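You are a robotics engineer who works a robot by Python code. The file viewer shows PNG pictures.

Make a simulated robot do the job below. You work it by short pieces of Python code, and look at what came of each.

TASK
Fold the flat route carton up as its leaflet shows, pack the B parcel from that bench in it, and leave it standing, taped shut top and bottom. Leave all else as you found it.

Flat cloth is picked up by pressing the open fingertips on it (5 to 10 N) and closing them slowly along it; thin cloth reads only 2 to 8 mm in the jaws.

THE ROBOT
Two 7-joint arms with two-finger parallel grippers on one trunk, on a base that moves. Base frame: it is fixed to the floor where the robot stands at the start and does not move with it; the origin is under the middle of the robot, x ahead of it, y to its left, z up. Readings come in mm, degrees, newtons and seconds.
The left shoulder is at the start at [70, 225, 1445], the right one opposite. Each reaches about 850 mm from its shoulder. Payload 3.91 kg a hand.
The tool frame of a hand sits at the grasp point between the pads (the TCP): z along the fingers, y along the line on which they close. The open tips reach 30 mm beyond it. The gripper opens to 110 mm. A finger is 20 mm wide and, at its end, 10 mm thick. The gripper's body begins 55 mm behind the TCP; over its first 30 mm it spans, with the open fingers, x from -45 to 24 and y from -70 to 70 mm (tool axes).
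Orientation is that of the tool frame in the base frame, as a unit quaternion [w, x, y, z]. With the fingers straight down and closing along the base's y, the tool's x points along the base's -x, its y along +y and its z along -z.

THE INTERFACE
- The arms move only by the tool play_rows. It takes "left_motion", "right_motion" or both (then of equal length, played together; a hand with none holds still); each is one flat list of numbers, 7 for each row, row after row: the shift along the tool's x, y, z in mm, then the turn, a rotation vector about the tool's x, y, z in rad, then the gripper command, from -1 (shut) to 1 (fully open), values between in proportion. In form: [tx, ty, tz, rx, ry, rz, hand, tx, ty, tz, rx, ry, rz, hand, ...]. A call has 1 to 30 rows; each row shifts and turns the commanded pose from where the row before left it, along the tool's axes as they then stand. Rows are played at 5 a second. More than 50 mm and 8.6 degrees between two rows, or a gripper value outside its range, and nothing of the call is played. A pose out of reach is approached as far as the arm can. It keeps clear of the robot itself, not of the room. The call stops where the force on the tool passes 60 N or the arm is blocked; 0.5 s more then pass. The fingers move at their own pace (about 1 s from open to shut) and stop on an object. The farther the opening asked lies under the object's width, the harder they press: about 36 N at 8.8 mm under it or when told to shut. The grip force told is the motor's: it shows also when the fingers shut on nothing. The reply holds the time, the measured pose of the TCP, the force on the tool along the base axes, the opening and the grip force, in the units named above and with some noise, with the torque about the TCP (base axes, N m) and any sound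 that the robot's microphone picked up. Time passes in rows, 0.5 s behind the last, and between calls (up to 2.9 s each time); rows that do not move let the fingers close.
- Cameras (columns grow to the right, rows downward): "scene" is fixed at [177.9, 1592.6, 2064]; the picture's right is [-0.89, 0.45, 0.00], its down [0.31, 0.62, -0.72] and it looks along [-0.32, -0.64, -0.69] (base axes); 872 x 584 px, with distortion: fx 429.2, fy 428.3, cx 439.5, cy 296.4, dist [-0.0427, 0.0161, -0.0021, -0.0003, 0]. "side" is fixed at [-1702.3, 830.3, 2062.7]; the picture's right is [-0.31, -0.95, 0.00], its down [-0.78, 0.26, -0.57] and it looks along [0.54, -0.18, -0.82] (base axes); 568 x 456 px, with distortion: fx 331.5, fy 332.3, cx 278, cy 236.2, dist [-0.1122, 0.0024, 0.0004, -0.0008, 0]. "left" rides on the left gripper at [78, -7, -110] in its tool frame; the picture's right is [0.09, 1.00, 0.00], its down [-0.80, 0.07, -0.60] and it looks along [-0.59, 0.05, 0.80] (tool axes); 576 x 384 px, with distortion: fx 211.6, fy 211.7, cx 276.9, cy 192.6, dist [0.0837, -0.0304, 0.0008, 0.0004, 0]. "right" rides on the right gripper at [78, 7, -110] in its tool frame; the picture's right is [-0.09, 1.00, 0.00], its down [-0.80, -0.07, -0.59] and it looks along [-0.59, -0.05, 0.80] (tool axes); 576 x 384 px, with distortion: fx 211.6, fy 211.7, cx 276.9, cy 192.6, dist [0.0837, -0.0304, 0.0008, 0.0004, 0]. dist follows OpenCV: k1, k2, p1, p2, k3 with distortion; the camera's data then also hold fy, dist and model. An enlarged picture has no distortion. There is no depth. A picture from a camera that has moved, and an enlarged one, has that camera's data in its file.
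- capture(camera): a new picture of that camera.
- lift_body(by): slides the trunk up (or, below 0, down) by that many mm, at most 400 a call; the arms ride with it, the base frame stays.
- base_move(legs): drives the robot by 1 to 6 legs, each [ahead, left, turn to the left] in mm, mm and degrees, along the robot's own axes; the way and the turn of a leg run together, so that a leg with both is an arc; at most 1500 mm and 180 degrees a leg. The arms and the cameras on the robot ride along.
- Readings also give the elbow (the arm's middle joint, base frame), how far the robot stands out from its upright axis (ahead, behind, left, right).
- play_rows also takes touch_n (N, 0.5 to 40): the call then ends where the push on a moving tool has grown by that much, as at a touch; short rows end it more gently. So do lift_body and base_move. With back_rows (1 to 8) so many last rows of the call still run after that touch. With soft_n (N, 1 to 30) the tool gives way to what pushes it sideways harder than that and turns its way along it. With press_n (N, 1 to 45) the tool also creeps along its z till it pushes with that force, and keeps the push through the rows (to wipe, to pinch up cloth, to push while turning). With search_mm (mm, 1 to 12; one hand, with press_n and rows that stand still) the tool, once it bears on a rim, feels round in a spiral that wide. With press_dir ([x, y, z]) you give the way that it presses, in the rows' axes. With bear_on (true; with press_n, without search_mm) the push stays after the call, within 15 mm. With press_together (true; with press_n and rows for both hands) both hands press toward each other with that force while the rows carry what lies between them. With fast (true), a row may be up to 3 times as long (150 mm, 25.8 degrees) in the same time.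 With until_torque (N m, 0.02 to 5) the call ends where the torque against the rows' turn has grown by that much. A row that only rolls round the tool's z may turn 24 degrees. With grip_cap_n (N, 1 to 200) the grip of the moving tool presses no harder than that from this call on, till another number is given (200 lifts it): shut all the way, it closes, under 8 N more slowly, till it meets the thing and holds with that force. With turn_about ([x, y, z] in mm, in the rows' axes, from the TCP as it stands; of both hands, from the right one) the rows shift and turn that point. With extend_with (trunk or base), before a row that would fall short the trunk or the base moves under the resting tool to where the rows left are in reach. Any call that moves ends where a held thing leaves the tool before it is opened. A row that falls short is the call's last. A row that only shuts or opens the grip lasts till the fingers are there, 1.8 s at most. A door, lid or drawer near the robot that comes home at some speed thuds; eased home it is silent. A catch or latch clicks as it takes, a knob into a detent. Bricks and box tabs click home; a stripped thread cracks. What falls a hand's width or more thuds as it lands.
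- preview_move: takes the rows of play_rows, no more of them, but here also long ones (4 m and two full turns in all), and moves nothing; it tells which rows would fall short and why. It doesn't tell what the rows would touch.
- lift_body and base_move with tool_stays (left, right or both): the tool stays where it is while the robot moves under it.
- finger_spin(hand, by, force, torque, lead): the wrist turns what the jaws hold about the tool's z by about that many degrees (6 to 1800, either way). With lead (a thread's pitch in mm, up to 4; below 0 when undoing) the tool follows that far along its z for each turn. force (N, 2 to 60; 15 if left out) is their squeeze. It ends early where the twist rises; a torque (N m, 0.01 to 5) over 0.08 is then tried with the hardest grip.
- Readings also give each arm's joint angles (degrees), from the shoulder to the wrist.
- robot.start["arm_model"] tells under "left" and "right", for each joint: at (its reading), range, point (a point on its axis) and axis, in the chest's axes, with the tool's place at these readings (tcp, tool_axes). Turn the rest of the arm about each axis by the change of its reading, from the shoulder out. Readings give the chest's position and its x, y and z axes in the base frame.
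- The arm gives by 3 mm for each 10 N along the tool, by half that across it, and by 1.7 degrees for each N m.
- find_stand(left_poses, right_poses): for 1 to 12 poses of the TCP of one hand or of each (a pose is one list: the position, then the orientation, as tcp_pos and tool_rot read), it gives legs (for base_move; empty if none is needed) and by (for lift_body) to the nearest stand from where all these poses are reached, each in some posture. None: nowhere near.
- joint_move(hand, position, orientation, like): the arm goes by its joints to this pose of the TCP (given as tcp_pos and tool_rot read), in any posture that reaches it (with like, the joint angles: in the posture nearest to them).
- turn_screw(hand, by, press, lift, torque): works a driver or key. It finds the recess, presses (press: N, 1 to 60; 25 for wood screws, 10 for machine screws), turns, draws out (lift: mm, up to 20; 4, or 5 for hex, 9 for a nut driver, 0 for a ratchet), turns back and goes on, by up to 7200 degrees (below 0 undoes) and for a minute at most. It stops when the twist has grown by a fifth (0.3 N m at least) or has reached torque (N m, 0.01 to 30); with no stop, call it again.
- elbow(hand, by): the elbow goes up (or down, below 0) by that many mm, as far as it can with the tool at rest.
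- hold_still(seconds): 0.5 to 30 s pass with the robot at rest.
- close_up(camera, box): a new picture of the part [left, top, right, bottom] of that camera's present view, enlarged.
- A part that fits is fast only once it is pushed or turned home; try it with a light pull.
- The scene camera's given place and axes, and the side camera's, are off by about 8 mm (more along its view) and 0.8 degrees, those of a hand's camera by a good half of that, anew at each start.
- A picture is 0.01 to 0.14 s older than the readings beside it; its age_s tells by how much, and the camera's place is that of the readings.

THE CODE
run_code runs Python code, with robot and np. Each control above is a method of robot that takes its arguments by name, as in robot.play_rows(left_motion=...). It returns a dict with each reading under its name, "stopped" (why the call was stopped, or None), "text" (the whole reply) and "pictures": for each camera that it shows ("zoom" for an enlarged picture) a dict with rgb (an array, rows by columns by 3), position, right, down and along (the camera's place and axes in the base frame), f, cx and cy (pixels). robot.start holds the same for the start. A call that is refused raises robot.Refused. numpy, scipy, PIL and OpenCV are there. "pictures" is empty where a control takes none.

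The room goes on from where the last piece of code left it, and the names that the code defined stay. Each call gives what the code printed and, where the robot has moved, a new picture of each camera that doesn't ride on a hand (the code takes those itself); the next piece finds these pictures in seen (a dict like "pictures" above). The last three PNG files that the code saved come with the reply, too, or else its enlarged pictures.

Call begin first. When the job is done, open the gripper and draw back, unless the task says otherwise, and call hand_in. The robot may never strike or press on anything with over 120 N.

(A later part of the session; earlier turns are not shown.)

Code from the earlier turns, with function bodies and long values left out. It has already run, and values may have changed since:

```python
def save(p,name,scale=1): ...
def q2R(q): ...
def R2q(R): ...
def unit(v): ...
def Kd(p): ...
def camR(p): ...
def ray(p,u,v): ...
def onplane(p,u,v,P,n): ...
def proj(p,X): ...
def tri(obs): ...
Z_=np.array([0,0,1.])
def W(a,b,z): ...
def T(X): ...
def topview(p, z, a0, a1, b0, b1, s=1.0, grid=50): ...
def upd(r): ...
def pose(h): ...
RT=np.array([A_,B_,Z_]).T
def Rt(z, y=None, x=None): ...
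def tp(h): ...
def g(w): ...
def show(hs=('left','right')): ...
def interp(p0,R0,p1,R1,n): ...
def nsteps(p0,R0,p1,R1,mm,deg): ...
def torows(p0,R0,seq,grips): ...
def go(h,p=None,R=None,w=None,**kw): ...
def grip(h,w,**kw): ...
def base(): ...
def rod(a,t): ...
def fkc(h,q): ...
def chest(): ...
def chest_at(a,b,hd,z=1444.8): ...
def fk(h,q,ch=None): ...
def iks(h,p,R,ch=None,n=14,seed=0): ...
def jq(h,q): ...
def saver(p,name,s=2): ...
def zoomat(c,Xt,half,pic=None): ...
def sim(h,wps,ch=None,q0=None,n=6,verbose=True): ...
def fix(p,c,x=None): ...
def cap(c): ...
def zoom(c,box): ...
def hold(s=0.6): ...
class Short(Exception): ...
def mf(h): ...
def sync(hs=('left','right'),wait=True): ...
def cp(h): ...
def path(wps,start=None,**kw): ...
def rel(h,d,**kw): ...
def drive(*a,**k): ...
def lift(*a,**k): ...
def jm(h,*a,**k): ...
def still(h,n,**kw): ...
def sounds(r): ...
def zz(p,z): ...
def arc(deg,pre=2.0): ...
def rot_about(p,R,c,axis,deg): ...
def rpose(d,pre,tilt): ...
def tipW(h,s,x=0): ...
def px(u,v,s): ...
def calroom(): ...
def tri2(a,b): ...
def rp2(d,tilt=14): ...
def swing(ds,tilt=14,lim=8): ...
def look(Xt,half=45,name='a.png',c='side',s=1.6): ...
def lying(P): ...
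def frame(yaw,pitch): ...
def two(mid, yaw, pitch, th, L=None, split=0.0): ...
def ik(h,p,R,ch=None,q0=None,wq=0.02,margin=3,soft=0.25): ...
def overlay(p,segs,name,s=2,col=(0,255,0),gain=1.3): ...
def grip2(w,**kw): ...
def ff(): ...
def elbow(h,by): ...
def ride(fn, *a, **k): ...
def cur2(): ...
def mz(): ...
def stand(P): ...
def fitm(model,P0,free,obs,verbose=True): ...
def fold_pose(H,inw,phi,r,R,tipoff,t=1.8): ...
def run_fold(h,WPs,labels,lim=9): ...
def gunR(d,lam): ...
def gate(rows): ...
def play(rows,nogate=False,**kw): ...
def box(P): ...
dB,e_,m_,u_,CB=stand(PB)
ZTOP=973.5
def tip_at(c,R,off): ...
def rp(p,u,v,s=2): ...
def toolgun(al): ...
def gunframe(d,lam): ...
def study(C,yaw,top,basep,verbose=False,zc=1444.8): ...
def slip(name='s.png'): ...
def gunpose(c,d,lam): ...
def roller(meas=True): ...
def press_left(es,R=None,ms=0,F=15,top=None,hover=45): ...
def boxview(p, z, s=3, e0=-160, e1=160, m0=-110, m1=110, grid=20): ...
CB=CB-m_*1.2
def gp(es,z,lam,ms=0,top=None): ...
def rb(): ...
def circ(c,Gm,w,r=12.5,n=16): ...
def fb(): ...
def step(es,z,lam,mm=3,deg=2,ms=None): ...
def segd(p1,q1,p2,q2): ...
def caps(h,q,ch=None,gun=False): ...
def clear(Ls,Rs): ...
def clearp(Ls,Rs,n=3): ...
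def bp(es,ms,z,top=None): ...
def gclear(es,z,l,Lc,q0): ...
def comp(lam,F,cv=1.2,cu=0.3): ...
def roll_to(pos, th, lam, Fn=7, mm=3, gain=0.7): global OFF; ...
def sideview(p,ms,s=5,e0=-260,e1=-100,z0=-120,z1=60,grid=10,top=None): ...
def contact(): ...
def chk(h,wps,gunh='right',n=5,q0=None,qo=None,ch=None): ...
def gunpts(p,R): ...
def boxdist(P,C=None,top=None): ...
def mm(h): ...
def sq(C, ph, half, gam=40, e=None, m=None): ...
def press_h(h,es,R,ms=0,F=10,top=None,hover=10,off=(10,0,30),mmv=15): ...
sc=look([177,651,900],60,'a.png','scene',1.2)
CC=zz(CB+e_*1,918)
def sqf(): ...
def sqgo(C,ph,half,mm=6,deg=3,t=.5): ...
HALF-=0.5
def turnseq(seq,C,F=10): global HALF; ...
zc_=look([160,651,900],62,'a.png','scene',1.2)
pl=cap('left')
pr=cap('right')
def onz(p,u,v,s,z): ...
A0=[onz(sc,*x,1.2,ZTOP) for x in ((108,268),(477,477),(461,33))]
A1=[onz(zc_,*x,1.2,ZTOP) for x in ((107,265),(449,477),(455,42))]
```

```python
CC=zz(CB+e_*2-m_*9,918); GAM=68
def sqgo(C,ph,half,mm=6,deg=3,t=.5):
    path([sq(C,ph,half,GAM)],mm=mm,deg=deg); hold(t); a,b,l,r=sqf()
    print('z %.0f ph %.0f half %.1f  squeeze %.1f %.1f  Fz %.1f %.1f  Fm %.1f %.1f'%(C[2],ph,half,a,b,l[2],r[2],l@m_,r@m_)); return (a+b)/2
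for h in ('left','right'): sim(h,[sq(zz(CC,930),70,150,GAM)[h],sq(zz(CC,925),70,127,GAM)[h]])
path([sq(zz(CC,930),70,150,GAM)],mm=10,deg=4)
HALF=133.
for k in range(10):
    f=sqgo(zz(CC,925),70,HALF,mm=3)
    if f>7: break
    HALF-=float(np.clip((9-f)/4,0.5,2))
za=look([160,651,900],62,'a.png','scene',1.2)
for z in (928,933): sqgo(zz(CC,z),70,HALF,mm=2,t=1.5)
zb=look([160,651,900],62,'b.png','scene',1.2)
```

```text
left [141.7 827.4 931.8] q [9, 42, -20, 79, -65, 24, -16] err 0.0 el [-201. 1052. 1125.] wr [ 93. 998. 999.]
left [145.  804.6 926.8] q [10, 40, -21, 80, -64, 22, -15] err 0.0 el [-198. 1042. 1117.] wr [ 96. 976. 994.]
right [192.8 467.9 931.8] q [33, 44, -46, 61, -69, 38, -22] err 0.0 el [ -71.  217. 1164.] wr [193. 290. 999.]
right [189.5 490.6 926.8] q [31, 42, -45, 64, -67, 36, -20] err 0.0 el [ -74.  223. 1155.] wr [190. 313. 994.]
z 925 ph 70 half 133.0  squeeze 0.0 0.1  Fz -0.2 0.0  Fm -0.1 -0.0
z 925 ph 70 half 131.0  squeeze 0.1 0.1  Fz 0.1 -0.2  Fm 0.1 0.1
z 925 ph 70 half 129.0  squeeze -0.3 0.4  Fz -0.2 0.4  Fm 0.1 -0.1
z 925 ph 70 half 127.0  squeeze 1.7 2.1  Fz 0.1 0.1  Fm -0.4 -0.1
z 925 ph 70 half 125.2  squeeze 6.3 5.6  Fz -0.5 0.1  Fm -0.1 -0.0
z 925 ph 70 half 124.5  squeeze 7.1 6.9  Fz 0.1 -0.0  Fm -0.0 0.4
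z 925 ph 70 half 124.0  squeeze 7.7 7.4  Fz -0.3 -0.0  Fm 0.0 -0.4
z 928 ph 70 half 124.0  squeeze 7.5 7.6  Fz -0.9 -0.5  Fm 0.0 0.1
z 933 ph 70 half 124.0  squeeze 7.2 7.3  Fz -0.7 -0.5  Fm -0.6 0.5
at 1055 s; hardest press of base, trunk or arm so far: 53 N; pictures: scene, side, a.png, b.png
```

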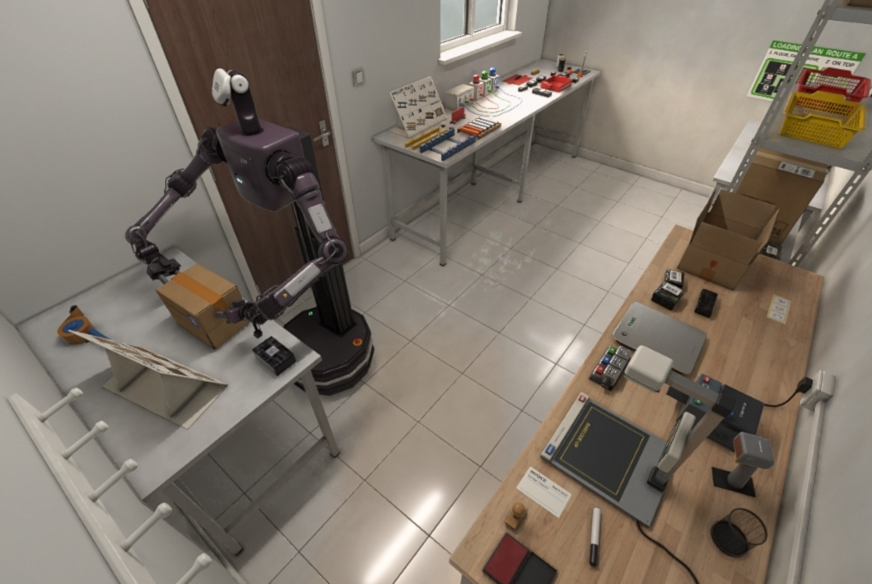

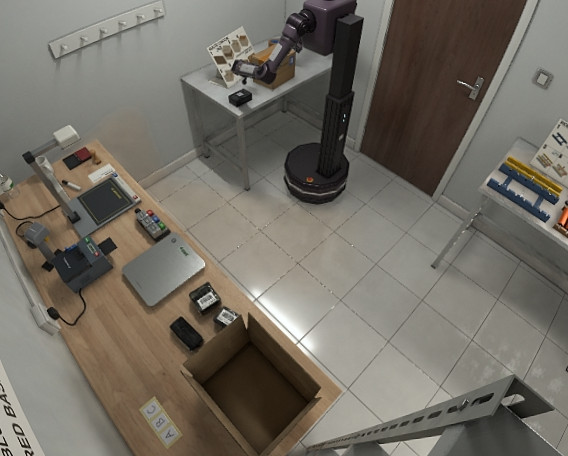

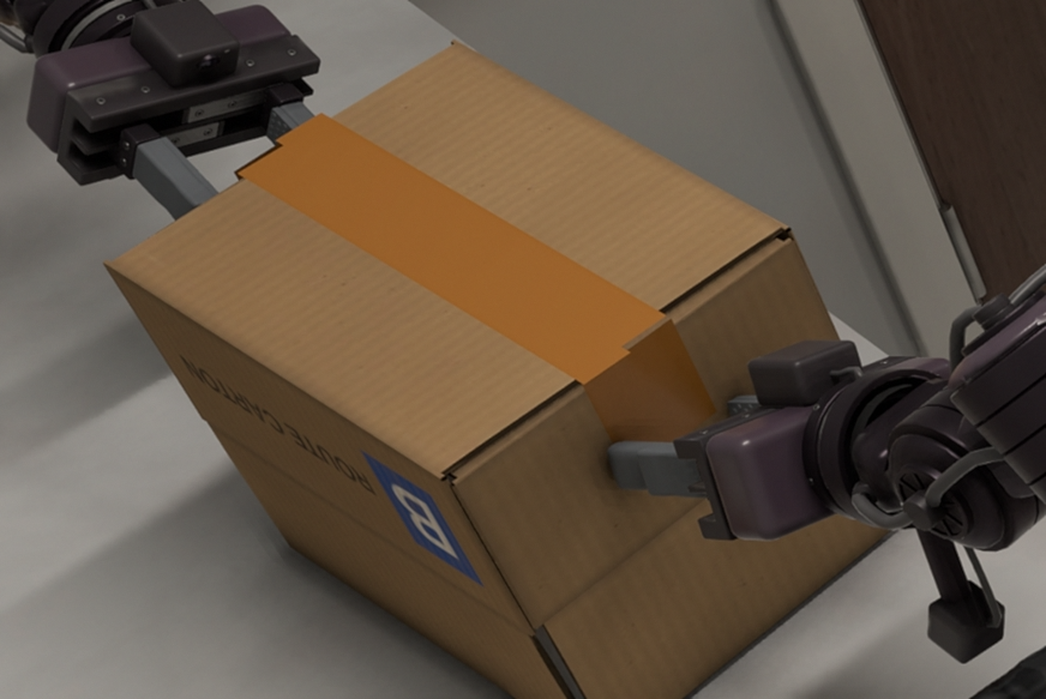

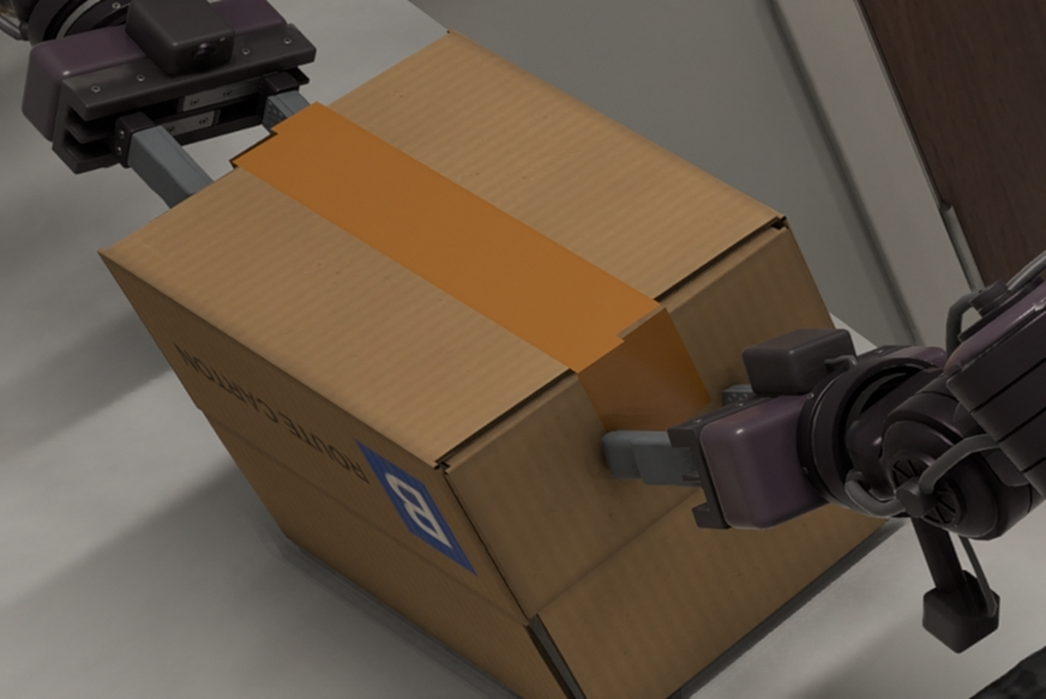

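```python
sqgo(zz(CC,925),70,HALF,mm=2); path([sq(zz(CC,925),70,140,GAM)],mm=3)
S1=[sq(zz(CC,925),30,145,GAM),sq(zz(CC,919),-10,140,GAM)]
CE=CC+e_*50
for h in ('left','right'):
    q=chk(h,[s[h] for s in S1],gunh=None)
    for th,z,k in ((20,968,.5),(50,962,1),(90,871,1)):
        q=sim(h,[sq(zz(CC+e_*50*k,z),th-10,124,GAM)[h]],q0=q)
path(S1,mm=12,deg=4); hold(.5); show()
HALF=129.
for k in range(10):
    f=sqgo(zz(CC,919),-10,HALF,mm=3)
    if f>9: break
    HALF-=float(np.clip((11-f)/4,0.5,2))
for z in (923,932): sqgo(zz(CC,z),-10,HALF,mm=2,t=1.5)
zb=look([160,651,900],62,'b.png','scene',1.2)
```

```text
z 925 ph 70 half 124.0  squeeze 8.1 7.8  Fz -0.5 -0.1  Fm -0.1 0.4
left [141. 822. 926.] q [-1, 42, -20, 83, -46, 33, -50] err 0.0 el [-241. 1051. 1120.] clear (263, 'fing', 'fing')
left [142. 817. 919.] q [3, 41, -31, 74, -33, 52, -86] err 0.0 el [-229. 1044. 1114.] clear (261, 'fing', 'fing')
left [147.7 776.7 968.3] q [-4, 40, -21, 92, -36, 32, -62] err 0.0 el [-253. 1042. 1113.] wr [ 54. 941. 981.]
left [151.6 752.  963.3] q [1, 38, -20, 94, -47, 18, -35] err 0.0 el [-234. 1033. 1105.] wr [  73.  919. 1009.]
left [152.8 752.2 872.9] q [17, 30, -29, 65, -64, 19, -14] err 0.0 el [-159. 1002. 1099.] wr [116. 925. 943.]
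right [191. 473. 926.] q [21, 46, -42, 69, -48, 46, -51] err 0.0 el [-115.  203. 1149.] clear (263, 'fing', 'fing')
right [190. 478. 919.] q [22, 43, -52, 61, -31, 65, -82] err 0.0 el [-108.  218. 1138.] clear (263, 'fing', 'fing')
right [191.4 468.7 968.3] q [16, 50, -38, 77, -39, 50, -61] err 0.0 el [-136.  187. 1157.] wr [147. 284. 981.]
right [195.3 444.  963.3] q [22, 52, -39, 74, -54, 44, -39] err 0.0 el [-116.  183. 1171.] wr [ 166.  262. 1009.]
right [196.5 444.1 872.9] q [49, 33, -79, 33, -68, 60, -25] err 0.1 el [  -9.  268. 1179.] wr [209. 268. 943.]
left p [142.5 817.6 917.2] x [0.85, 0.5, 0.16] y [-0.17, -0.02, 0.99] z [0.49, -0.87, 0.06] F [-1.2  0.8  0.1] M [0.0, -0.02, 0.0] w 50.3 gf 0.0 J [2, 41, -31, 74, -32, 53, -86] el [-230. 1046. 1116.]
right p [192.6 476.8 919.2] x [0.96, -0.24, 0.16] y [0.17, 0.03, -0.98] z [0.23, 0.97, 0.07] F [-0.6 -0.5 -0.5] M [-0.04, -0.01, 0.0] w 49.7 gf 0.0 J [22, 43, -52, 61, -31, 65, -82] el [-110.  217. 1138.]
z 919 ph -10 half 129.0  squeeze 0.3 -0.0  Fz 0.0 0.0  Fm -0.1 0.3
z 919 ph -10 half 127.0  squeeze 1.7 1.8  Fz -0.1 -0.1  Fm -0.1 0.1
z 919 ph -10 half 125.0  squeeze 4.5 4.3  Fz -0.4 0.1  Fm -0.2 0.2
z 919 ph -10 half 123.4  squeeze 8.9 8.9  Fz 0.6 0.5  Fm 0.1 0.1
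z 919 ph -10 half 122.8  squeeze 9.3 10.0  Fz 1.0 1.0  Fm 0.1 -0.4
z 923 ph -10 half 122.8  squeeze 8.8 8.9  Fz -0.6 -0.6  Fm -0.3 0.1
z 932 ph -10 half 122.8  squeeze 9.9 9.8  Fz -0.8 -0.2  Fm 0.2 -0.1
at 1074 s; hardest press of base, trunk or arm so far: 53 N; pictures: scene, side, b.png
```

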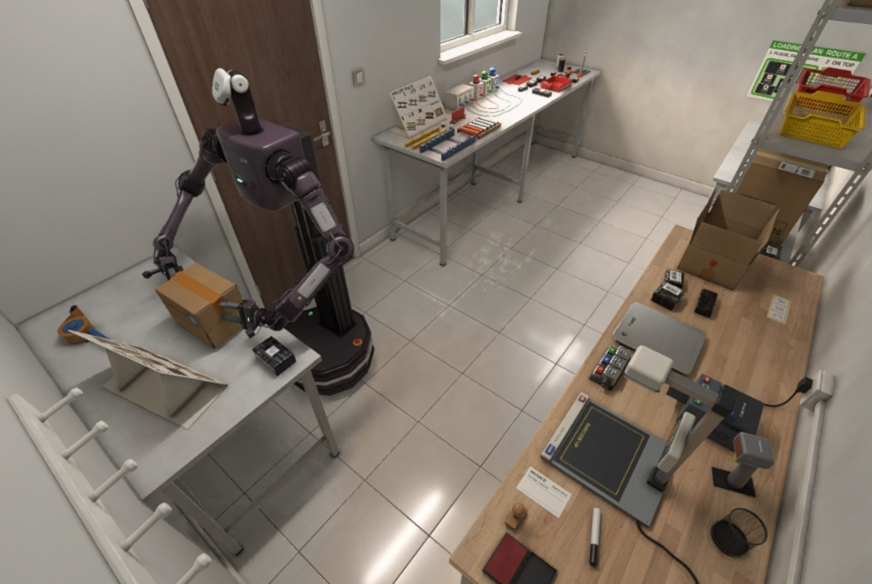

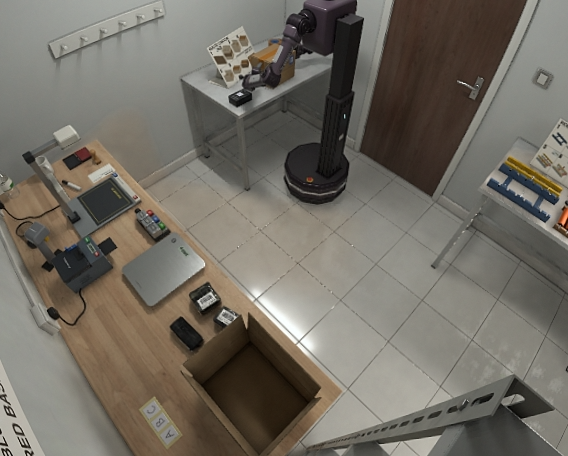

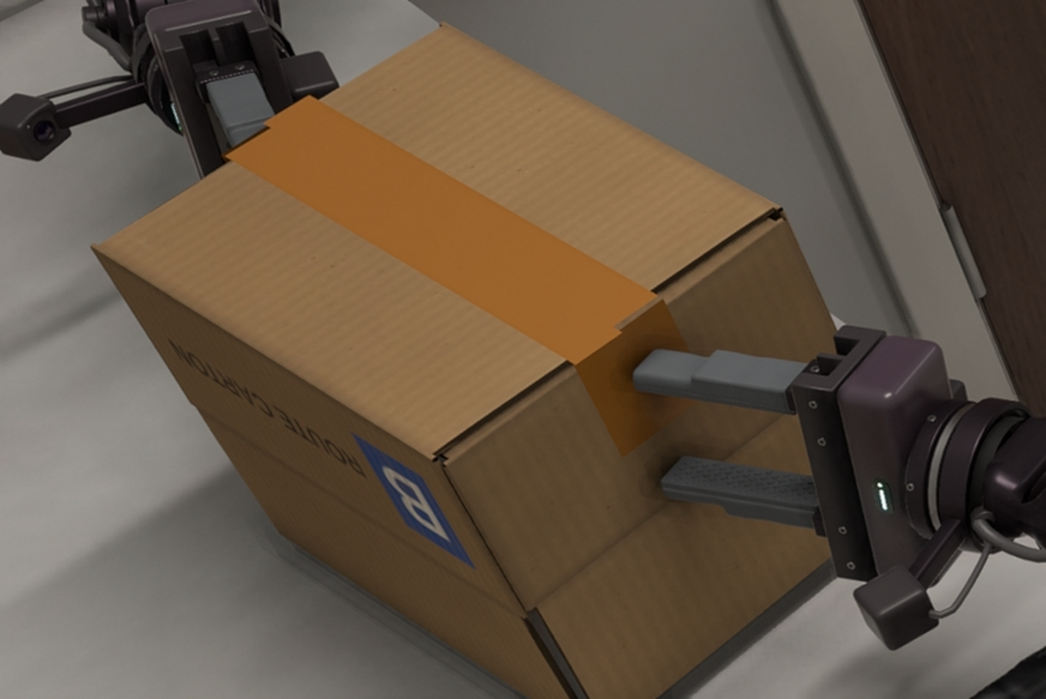

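```python
CE=CC+e_*50+m_*20
def turnseq(seq,F=11,ph0=-10):
    global HALF
    for th,z,k in seq:
        f=sqgo(zz(CC+(CE-CC)*k,z),th+ph0,HALF,mm=8,deg=3)
        if f<4 or f>22: raise Short('squeeze')
        HALF-=float(np.clip((F-f)/3,-1,1))
turnseq([(5,955,.2),(20,968,.5),(35,970,.8),(50,962,1)])
look([180,620,920],75,'a.png','scene',1.2)
```

```text
z 955 ph -5 half 122.8  squeeze 8.0 7.9  Fz -0.3 -1.3  Fm -0.2 0.3
z 968 ph 10 half 121.8  squeeze 9.9 9.5  Fz -0.5 -0.6  Fm -0.2 -0.1
z 970 ph 25 half 121.4  squeeze 12.4 12.2  Fz -0.8 -0.7  Fm -0.6 -0.0
z 962 ph 40 half 121.8  squeeze 10.8 10.9  Fz -1.3 0.0  Fm -0.1 0.6
at 1081 s; hardest press of base, trunk or arm so far: 53 N; pictures: scene, side, a.png
```

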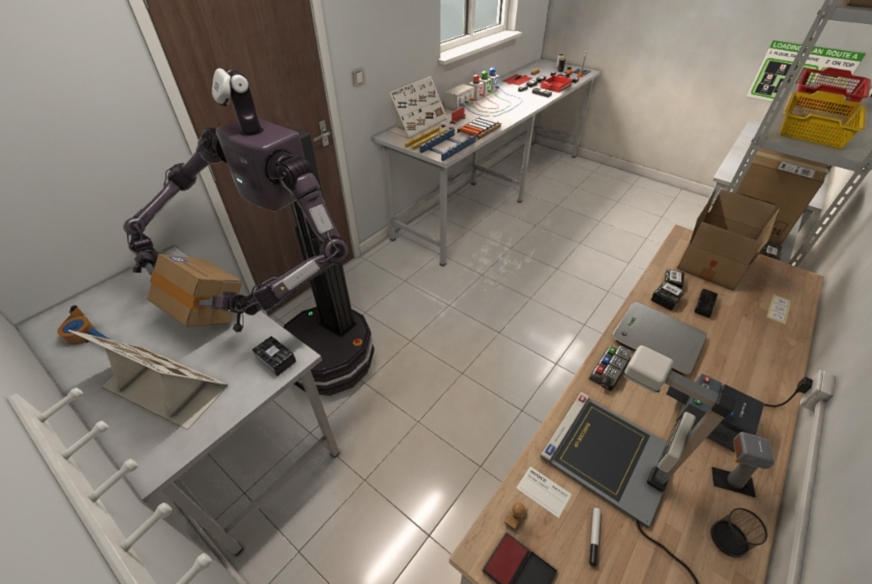

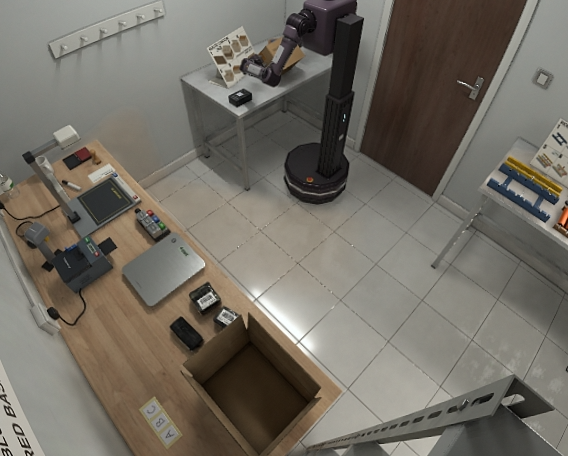

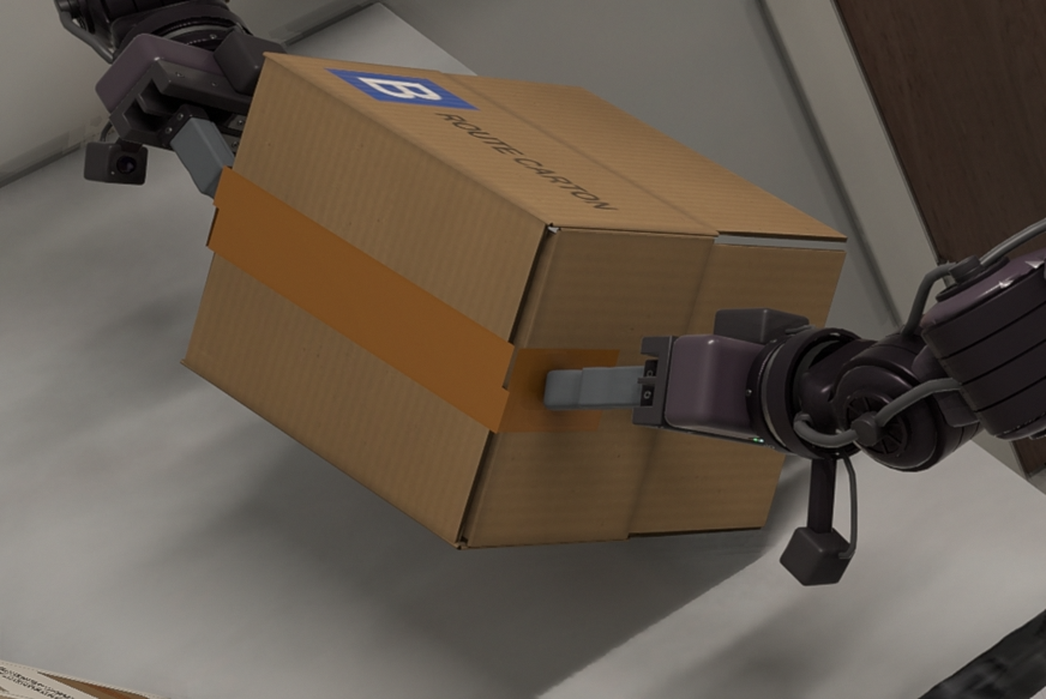

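```python
turnseq([(65,948,1),(80,920,1),(90,892,1)])
for z in (884,880,877.5,875.5,873.5,871.5,869.5):
    sqgo(zz(CE,z),80,HALF,mm=2,t=.8)
    if mf('left')[2]+mf('right')[2]>1.0: break
ZL=z
look([180,620,860],75,'a.png','scene',1.2); look([170,620,860],55,'b.png','side',1.5)
```

```text
z 948 ph 55 half 121.7  squeeze 10.3 10.2  Fz -0.9 -0.6  Fm -0.3 0.3
z 920 ph 70 half 121.5  squeeze 10.5 10.5  Fz -0.8 -0.2  Fm -0.6 0.6
z 892 ph 80 half 121.3  squeeze 10.4 10.2  Fz -0.7 -0.7  Fm -0.1 0.4
z 884 ph 80 half 121.1  squeeze 9.9 10.2  Fz -0.4 -0.6  Fm -0.6 0.4
z 880 ph 80 half 121.1  squeeze 10.6 11.2  Fz -0.0 -0.6  Fm -0.0 0.7
z 878 ph 80 half 121.1  squeeze 9.7 11.2  Fz 3.4 0.2  Fm -0.1 0.7
at 1092 s; hardest press of base, trunk or arm so far: 53 N; pictures: scene, side, a.png, b.png
```

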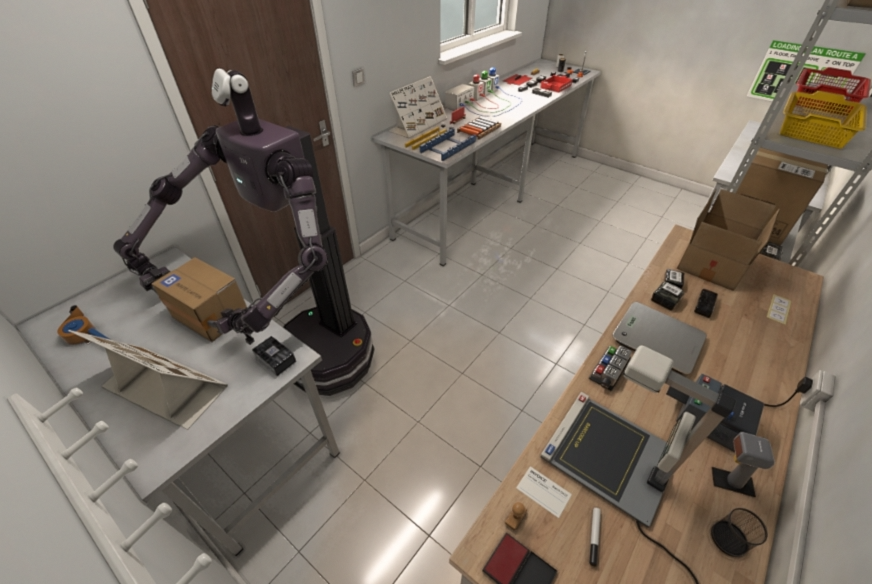

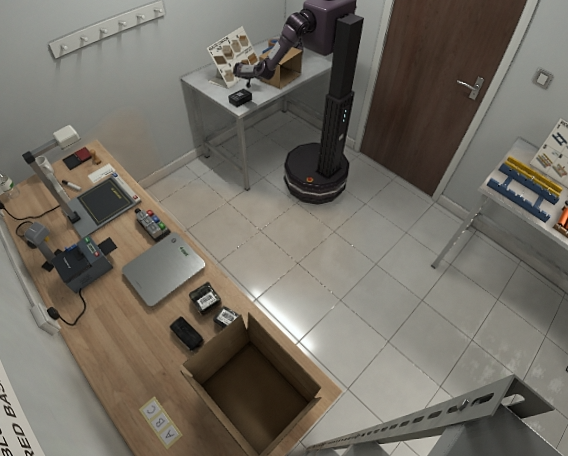

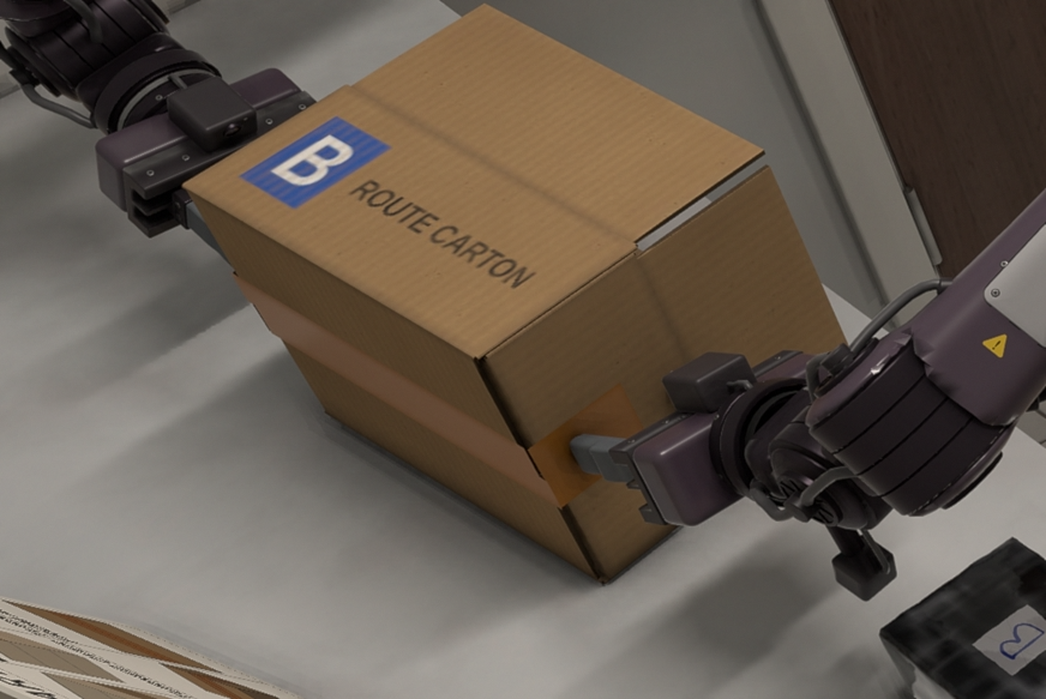

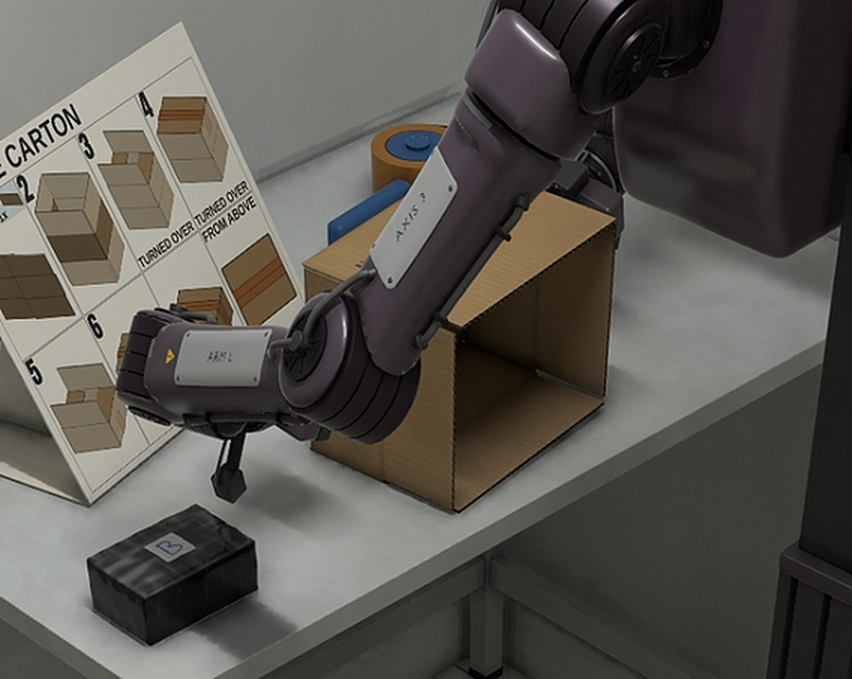

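```python
path([{'left':sq(zz(CE,878.5),80,HALF,GAM)['left'],'right':sq(zz(CE,872.5),80,HALF,GAM)['right']}],mm=2); hold(.5); print(sqf())
path([{'left':sq(zz(CE,878.5),80,132,GAM)['left'],'right':sq(zz(CE,872.5),80,132,GAM)['right']}],mm=2); hold(.5); print(sqf())
path([sq(zz(CE,905),80,140,GAM),sq(zz(CE,940),75,165,GAM)],mm=10); hold(.5); show()
def pin(C,ph,half=126.5,e=None,m=None):
    e=e_ if e is None else e; m=m_ if m is None else m; t=np.radians(ph)
    r=m*np.cos(t)-Z_*np.sin(t); x=-Z_*np.cos(t)-m*np.sin(t); R=Rt(r,x=x)
    return {'left':(np.array(C,float)-e*half,R),'right':(np.array(C,float)+e*half,R)}
G0=zz(CE+m_*(-139+28),912); G1=zz(CB+m_*42,945)
for bp_,zc2 in (((-301,624,3.4),1348),((-380,620,4),1348),((-380,620,4),1420)):
    ch=chest_at(*bp_,zc2); print(bp_,zc2)
    for h in ('left','right'):
        q=np.array([-10,15,0,90,0,20,0.])
        for C,ph in ((G0-m_*75,0),(G0,0),((G0+G1)/2+Z_*55,45),(G1,90)):
            q,er=ik(h,*pin(C,ph)[h],ch,q,wq=0.03); pts=fk(h,q,ch)[2]
            print('  ',h,ph,q.round().astype(int).tolist(),'%.1f'%er,'el',pts[3].round(),'wr',pts[5].round())
zc_=look([160,600,870],62,'a.png','scene',1.2); zs_=look([120,600,870],45,'b.png','side',1.5)
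```

```text
(np.float64(10.935535042881158), np.float64(10.937630756650409), array([-2. , 10.8,  1.6]), array([  2.1, -10.7,  -0.6]))
(np.float64(0.0600985364440572), np.float64(0.09066605775943816), array([-0.1,  0. ,  0. ]), array([ 0.1, -0.1,  0.3]))
left p [168.4 796.5 942.5] x [0.19, 0.4, -0.9] y [0.96, 0.13, 0.26] z [0.22, -0.91, -0.36] F [-0.5 -0.4 -0.1] M [-0.01, 0.0, 0.03] w 50.3 gf 0.0 J [15, 38, -21, 77, -68, 20, -10] el [-176. 1033. 1119.]
right p [222.2 405.3 944. ] x [0.29, -0.33, -0.9] y [-0.96, -0.14, -0.26] z [-0.04, 0.93, -0.35] F [-0.1  0.8 -0.2] M [-0.01, 0.0, -0.02] w 49.6 gf 0.1 J [54, 46, -77, 48, -66, 60, -20] el [ -23.  213. 1216.]
(-301, 624, 3.4) 1348
   left 0 [-40, 1, -40, 92, 46, 38, 3] 0.0 el [-424.  836. 1108.] wr [-195.  674.  912.]
   left 0 [-28, 3, -41, 89, 48, 28, 6] 0.0 el [-372.  846. 1076.] wr [-121.  684.  912.]
   left 45 [-13, 3, -40, 118, 62, -50, -26] 0.0 el [-295.  851. 1052.] wr [   1.  728. 1118.]
   left 90 [20, 4, -28, 86, 45, -107, -14] 0.0 el [-125.  870. 1072.] wr [ 200.  782. 1135.]
   right 0 [-50, 5, -7, 104, 5, 36, 1] 0.0 el [-431.  365. 1142.] wr [-160.  423.  912.]
   right 0 [-39, 4, -7, 100, 4, 29, 1] 0.0 el [-386.  374. 1102.] wr [-85. 433. 912.]
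   right 45 [-21, 3, -15, 124, 17, -56, -9] 0.0 el [-306.  389. 1062.] wr [  36.  477. 1118.]
   right 90 [20, -1, -20, 83, 26, -104, -11] 0.0 el [ -96.  422. 1074.] wr [ 236.  532. 1135.]
(-380, 620, 4) 1348
   left 0 [-28, 1, -41, 88, 46, 29, 5] 0.0 el [-449.  833. 1075.] wr [-195.  674.  912.]
   left 0 [-14, 2, -43, 82, 50, 20, 10] 0.0 el [-384.  844. 1054.] wr [-121.  684.  912.]
   left 45 [1, 3, -36, 106, 52, -58, -14] 0.0 el [-304.  854. 1048.] wr [   1.  728. 1118.]
   left 90 [32, -6, -17, 65, 32, -99, -10] 0.1 el [-147.  827. 1107.] wr [ 200.  782. 1135.]
   right 0 [-38, 5, -6, 100, 4, 28, 2] 0.0 el [-461.  367. 1101.] wr [-160.  423.  912.]
   right 0 [-26, 4, -6, 93, 3, 23, 2] 0.0 el [-404.  377. 1070.] wr [-85. 433. 912.]
   right 45 [-6, 3, -12, 111, 9, -59, -1] 0.0 el [-306.  389. 1048.] wr [  36.  477. 1118.]
   right 90 [34, -6, -9, 63, 5, -97, 2] 0.1 el [-114.  446. 1112.] wr [ 236.  532. 1135.]
(-380, 620, 4) 1420
   left 0 [-18, -2, -44, 65, 57, 33, 21] 0.1 el [-399.  819. 1131.] wr [-195.  674.  912.]
   left 0 [-2, 0, -55, 54, 65, 19, 32] 0.1 el [-321.  832. 1120.] wr [-121.  684.  912.]
   left 45 [0, 9, -39, 97, 38, -51, 7] 0.0 el [-309.  886. 1122.] wr [   1.  728. 1118.]
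   left 90 [30, -5, -9, 56, -5, -87, 19] 0.1 el [-155.  831. 1173.] wr [ 200.  782. 1135.]
   right 0 [-30, 3, -5, 82, 3, 38, 2] 0.0 el [-426.  378. 1151.] wr [-160.  423.  912.]
   right 0 [-19, 3, -7, 75, 4, 34, 3] 0.0 el [-368.  383. 1130.] wr [-85. 433. 912.]
   right 45 [-8, 3, -11, 101, 6, -48, 1] 0.0 el [-313.  389. 1121.] wr [  36.  477. 1118.]
   right 90 [36, -3, -8, 49, -19, -84, 23] 0.1 el [-104.  435. 1190.] wr [ 236.  532. 1135.]
at 1099 s; hardest press of base, trunk or arm so far: 53 N; pictures: scene, side, a.png, b.png
```

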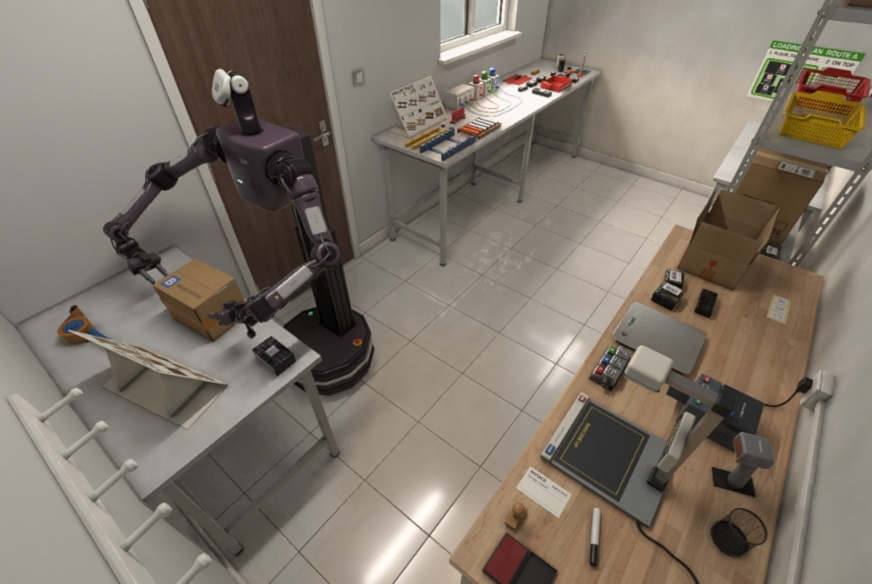

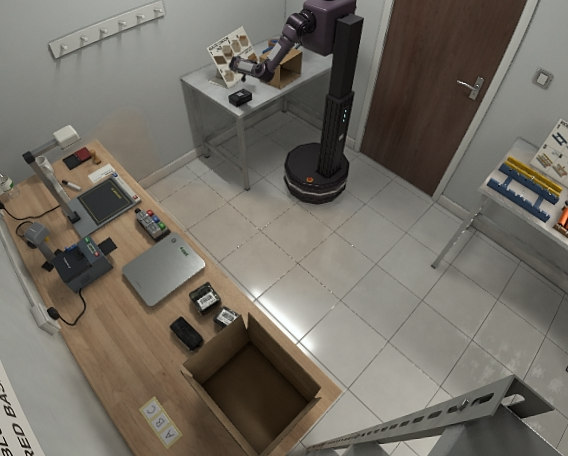

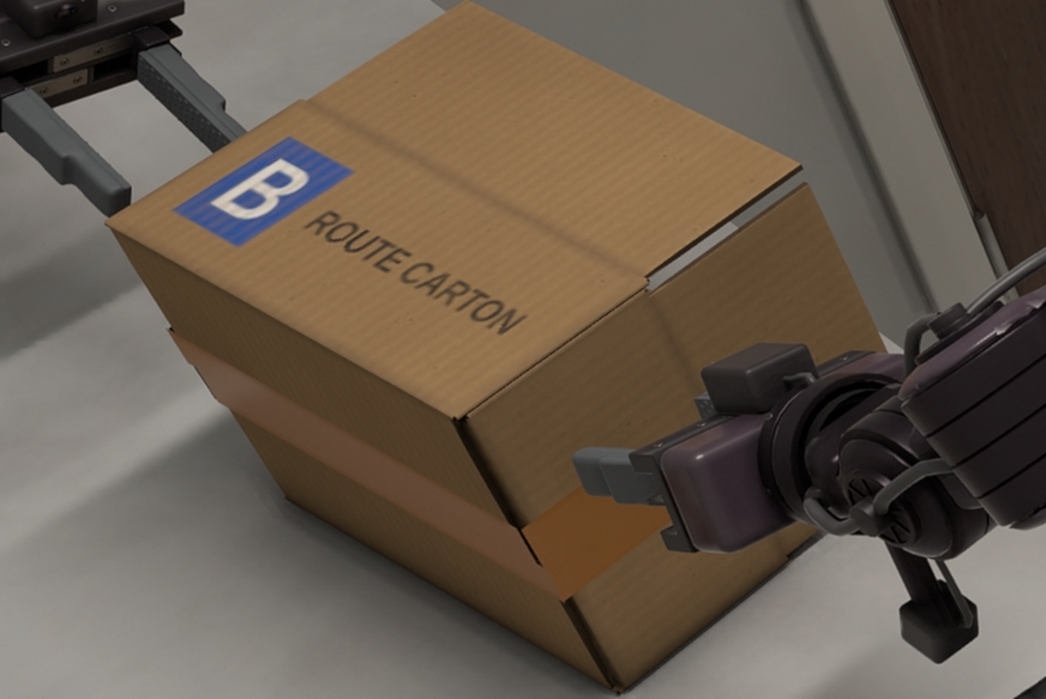

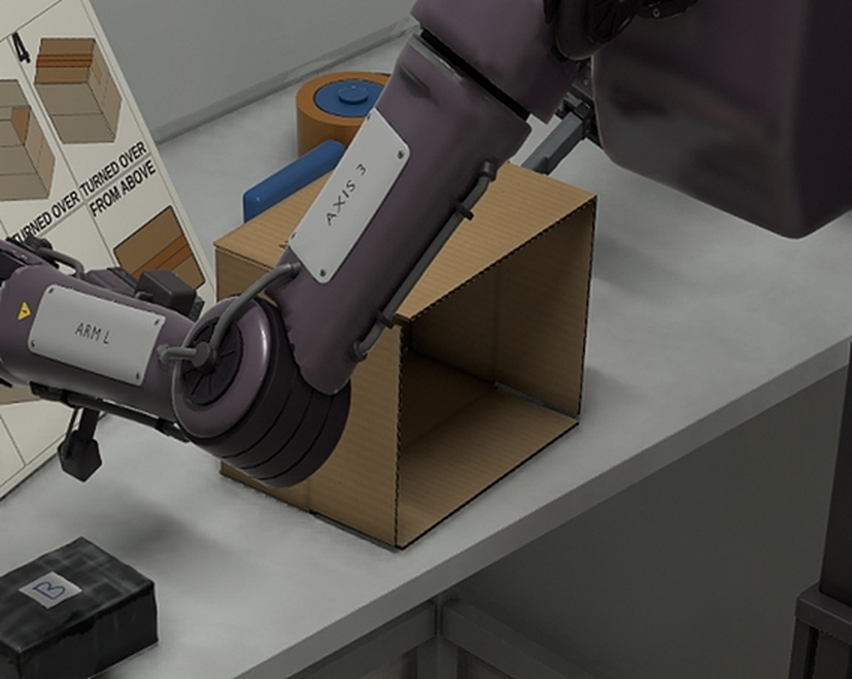

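```python
CL=CE.copy(); CC=zz(CL-m_*23,913); CE=zz(CB+e_*35+m_*42.5,858)
S1=[sq(zz(CC,935),30,155,GAM),sq(zz(CC,913),-10,140,GAM)]
for h in ('left','right'):
    q=chk(h,[s[h] for s in S1],gunh=None)
    for th,z,k in ((20,950,.3),(50,945,.7),(90,858,1)):
        q=sim(h,[sq(zz(CC+(CE-CC)*k,z),th-10,123,GAM)[h]],q0=q)
path(S1,mm=12,deg=4); hold(.5); show()
HALF=130.
for k in range(10):
    f=sqgo(zz(CC,913),-10,HALF,mm=3)
    if f>9.5: break
    HALF-=float(np.clip((12-f)/4,0.5,2))
zb=look([160,620,880],70,'a.png','scene',1.2); save(cap('left'),'b.png',1.3); save(cap('right'),'c.png',1.3)
```

```text
left [144. 782. 936.] q [-2, 39, -19, 88, -45, 27, -49] err 0.0 el [-244. 1036. 1108.] clear (302, 'fing', 'fing')
left [146. 767. 913.] q [3, 36, -32, 75, -32, 47, -88] err 0.0 el [-225. 1021. 1098.] clear (288, 'fing', 'fing')
left [163.8 757.9 950.3] q [1, 36, -24, 86, -37, 31, -65] err 0.0 el [-234. 1025. 1100.] wr [ 70. 922. 963.]
left [184.9 767.7 946.3] q [8, 36, -22, 83, -50, 21, -38] err 0.0 el [-201. 1024. 1103.] wr [106. 935. 992.]
left [201.5 775.3 859.9] q [33, 26, -38, 42, -69, 26, -22] err 0.0 el [ -90.  981. 1122.] wr [165. 948. 930.]
right [197. 413. 936.] q [28, 55, -56, 68, -36, 57, -42] err 0.0 el [-107.  172. 1189.] clear (302, 'fing', 'fing')
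right [194. 428. 913.] q [26, 47, -62, 57, -15, 73, -69] err 0.0 el [-101.  204. 1153.] clear (288, 'fing', 'fing')
right [207.3 451.8 950.3] q [25, 52, -55, 71, -25, 58, -52] err 0.0 el [-110.  182. 1173.] wr [163. 268. 963.]
right [228.3 461.7 946.3] q [35, 49, -58, 67, -42, 50, -32] err 0.0 el [ -76.  195. 1181.] wr [199. 280. 992.]
right [244.9 469.2 859.9] q [55, 23, -99, 20, -41, 76, 0] err 0.1 el [  18.  320. 1178.] wr [257. 293. 930.]
left p [147.3 769.6 913.6] x [0.85, 0.5, 0.16] y [-0.17, -0.02, 0.99] z [0.49, -0.87, 0.07] F [-0.1 -0.2 -0.7] M [0.01, -0.0, 0.0] w 50.3 gf 0.0 J [2, 36, -31, 75, -33, 47, -88] el [-230. 1020. 1100.]
right p [193.3 426.  913.8] x [0.96, -0.24, 0.16] y [0.17, 0.03, -0.98] z [0.23, 0.97, 0.07] F [-0.1  0.6 -0.6] M [-0.02, 0.02, 0.02] w 49.6 gf 0.2 J [25, 47, -61, 58, -16, 73, -70] el [-104.  201. 1156.]
z 913 ph -10 half 130.0  squeeze 0.1 0.1  Fz 0.3 0.0  Fm -0.1 -0.3
z 913 ph -10 half 128.0  squeeze 0.3 0.9  Fz -0.2 0.1  Fm -0.1 -0.3
z 913 ph -10 half 126.0  squeeze 3.4 3.5  Fz 0.6 0.1  Fm -0.3 0.3
z 913 ph -10 half 124.0  squeeze 7.8 6.7  Fz 3.2 0.7  Fm -1.5 -0.2
z 913 ph -10 half 122.8  squeeze 10.3 9.6  Fz 4.3 1.4  Fm -0.6 0.0
at 1111 s; hardest press of base, trunk or arm so far: 53 N; pictures: scene, side, a.png, b.png, c.png
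```

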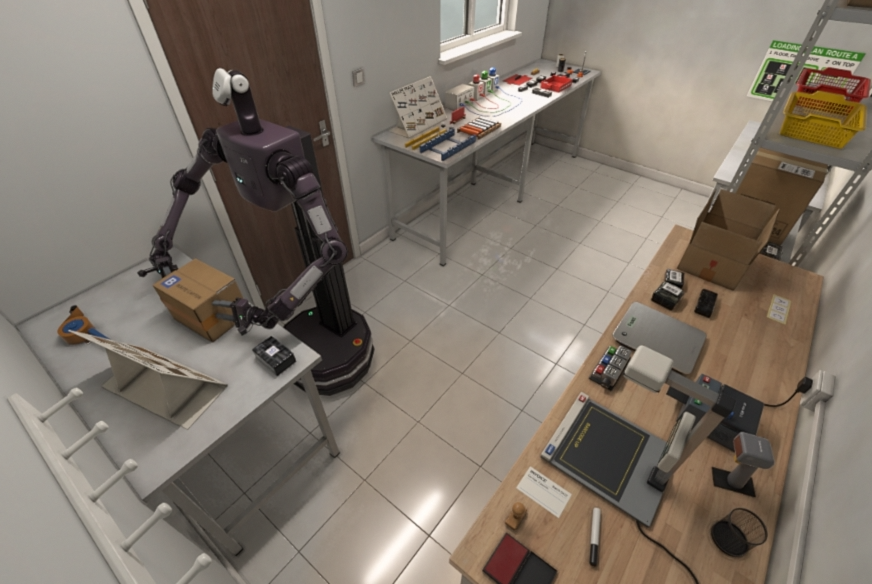

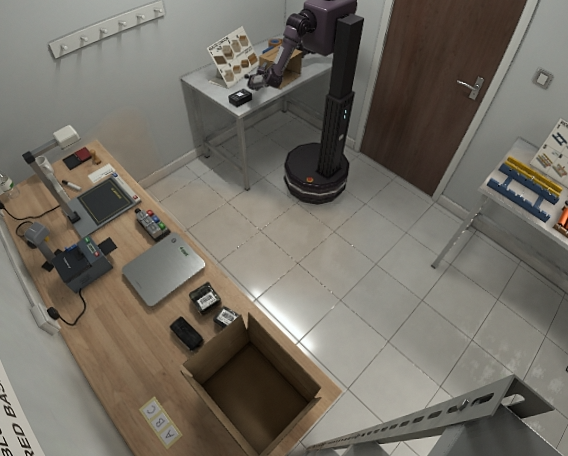

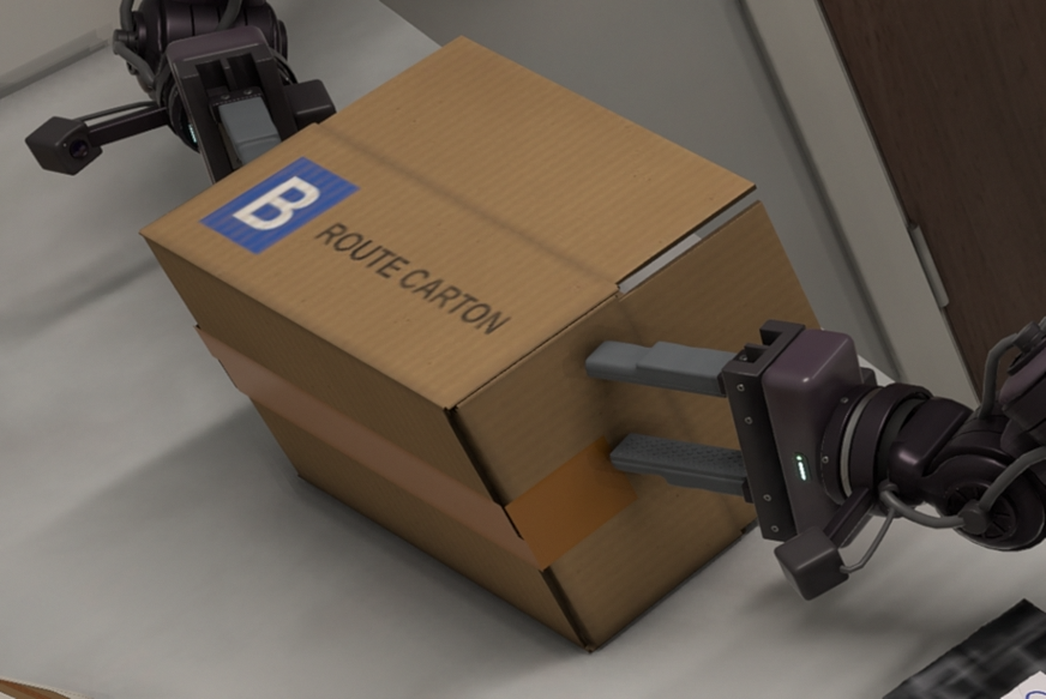

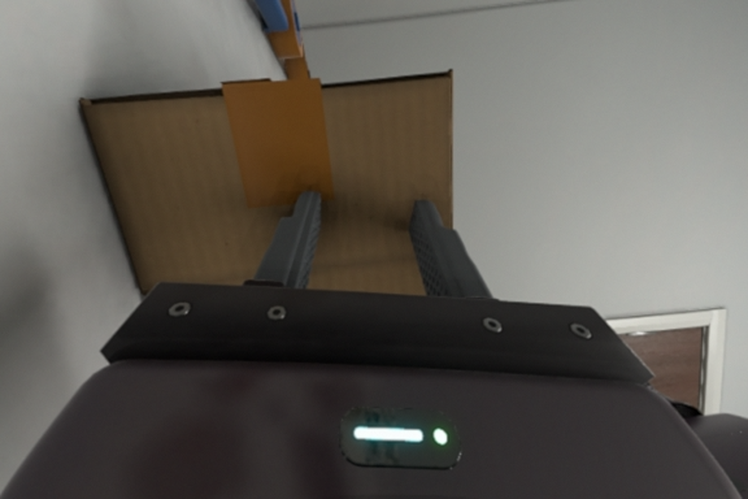

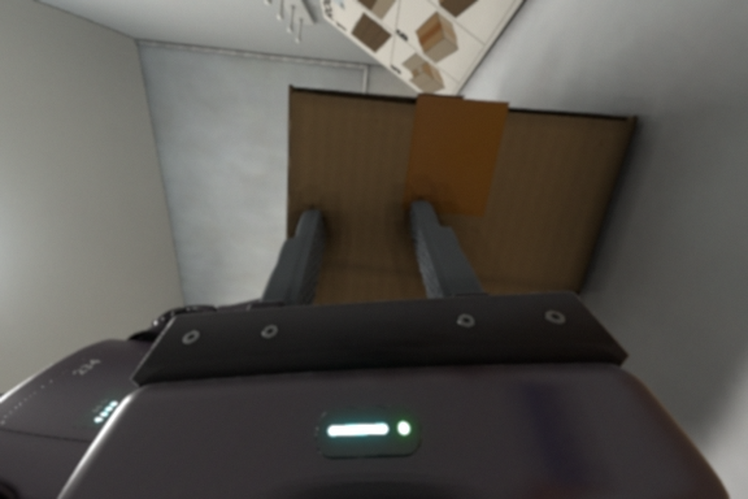

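```python
CE=zz(CB+e_*30+m_*24,858)
sim('right',[sq(zz(CE,900),80,122,GAM)['right'],sq(zz(CE,858),80,122,GAM)['right']])
HALF-=0.5
turnseq([(0,920,0),(3,938,.1),(15,950,.3),(30,952,.5),(48,945,.8)],F=12)
look([180,620,900],75,'a.png','scene',1.2)
```

```text
right [225.8 472.5 901.9] q [53, 34, -79, 40, -60, 58, -12] err 0.1 el [  -3.  264. 1194.] wr [238. 296. 972.]
right [225.8 472.5 859.9] q [53, 26, -93, 26, -50, 70, -8] err 0.0 el [   9.  305. 1180.] wr [238. 296. 930.]
z 920 ph -10 half 122.3  squeeze 9.6 9.1  Fz -2.4 1.1  Fm 0.1 -0.3
z 938 ph -7 half 121.4  squeeze 11.3 11.1  Fz -2.8 1.6  Fm 0.2 -0.8
z 950 ph 5 half 121.1  squeeze 11.2 11.7  Fz -2.7 1.7  Fm -0.2 -0.1
z 952 ph 20 half 121.0  squeeze 13.7 14.2  Fz -2.6 1.6  Fm -0.6 0.6
z 945 ph 38 half 121.6  squeeze 10.4 10.3  Fz -3.1 0.7  Fm -1.6 1.2
at 1119 s; hardest press of base, trunk or arm so far: 53 N; pictures: scene, side, a.png
```

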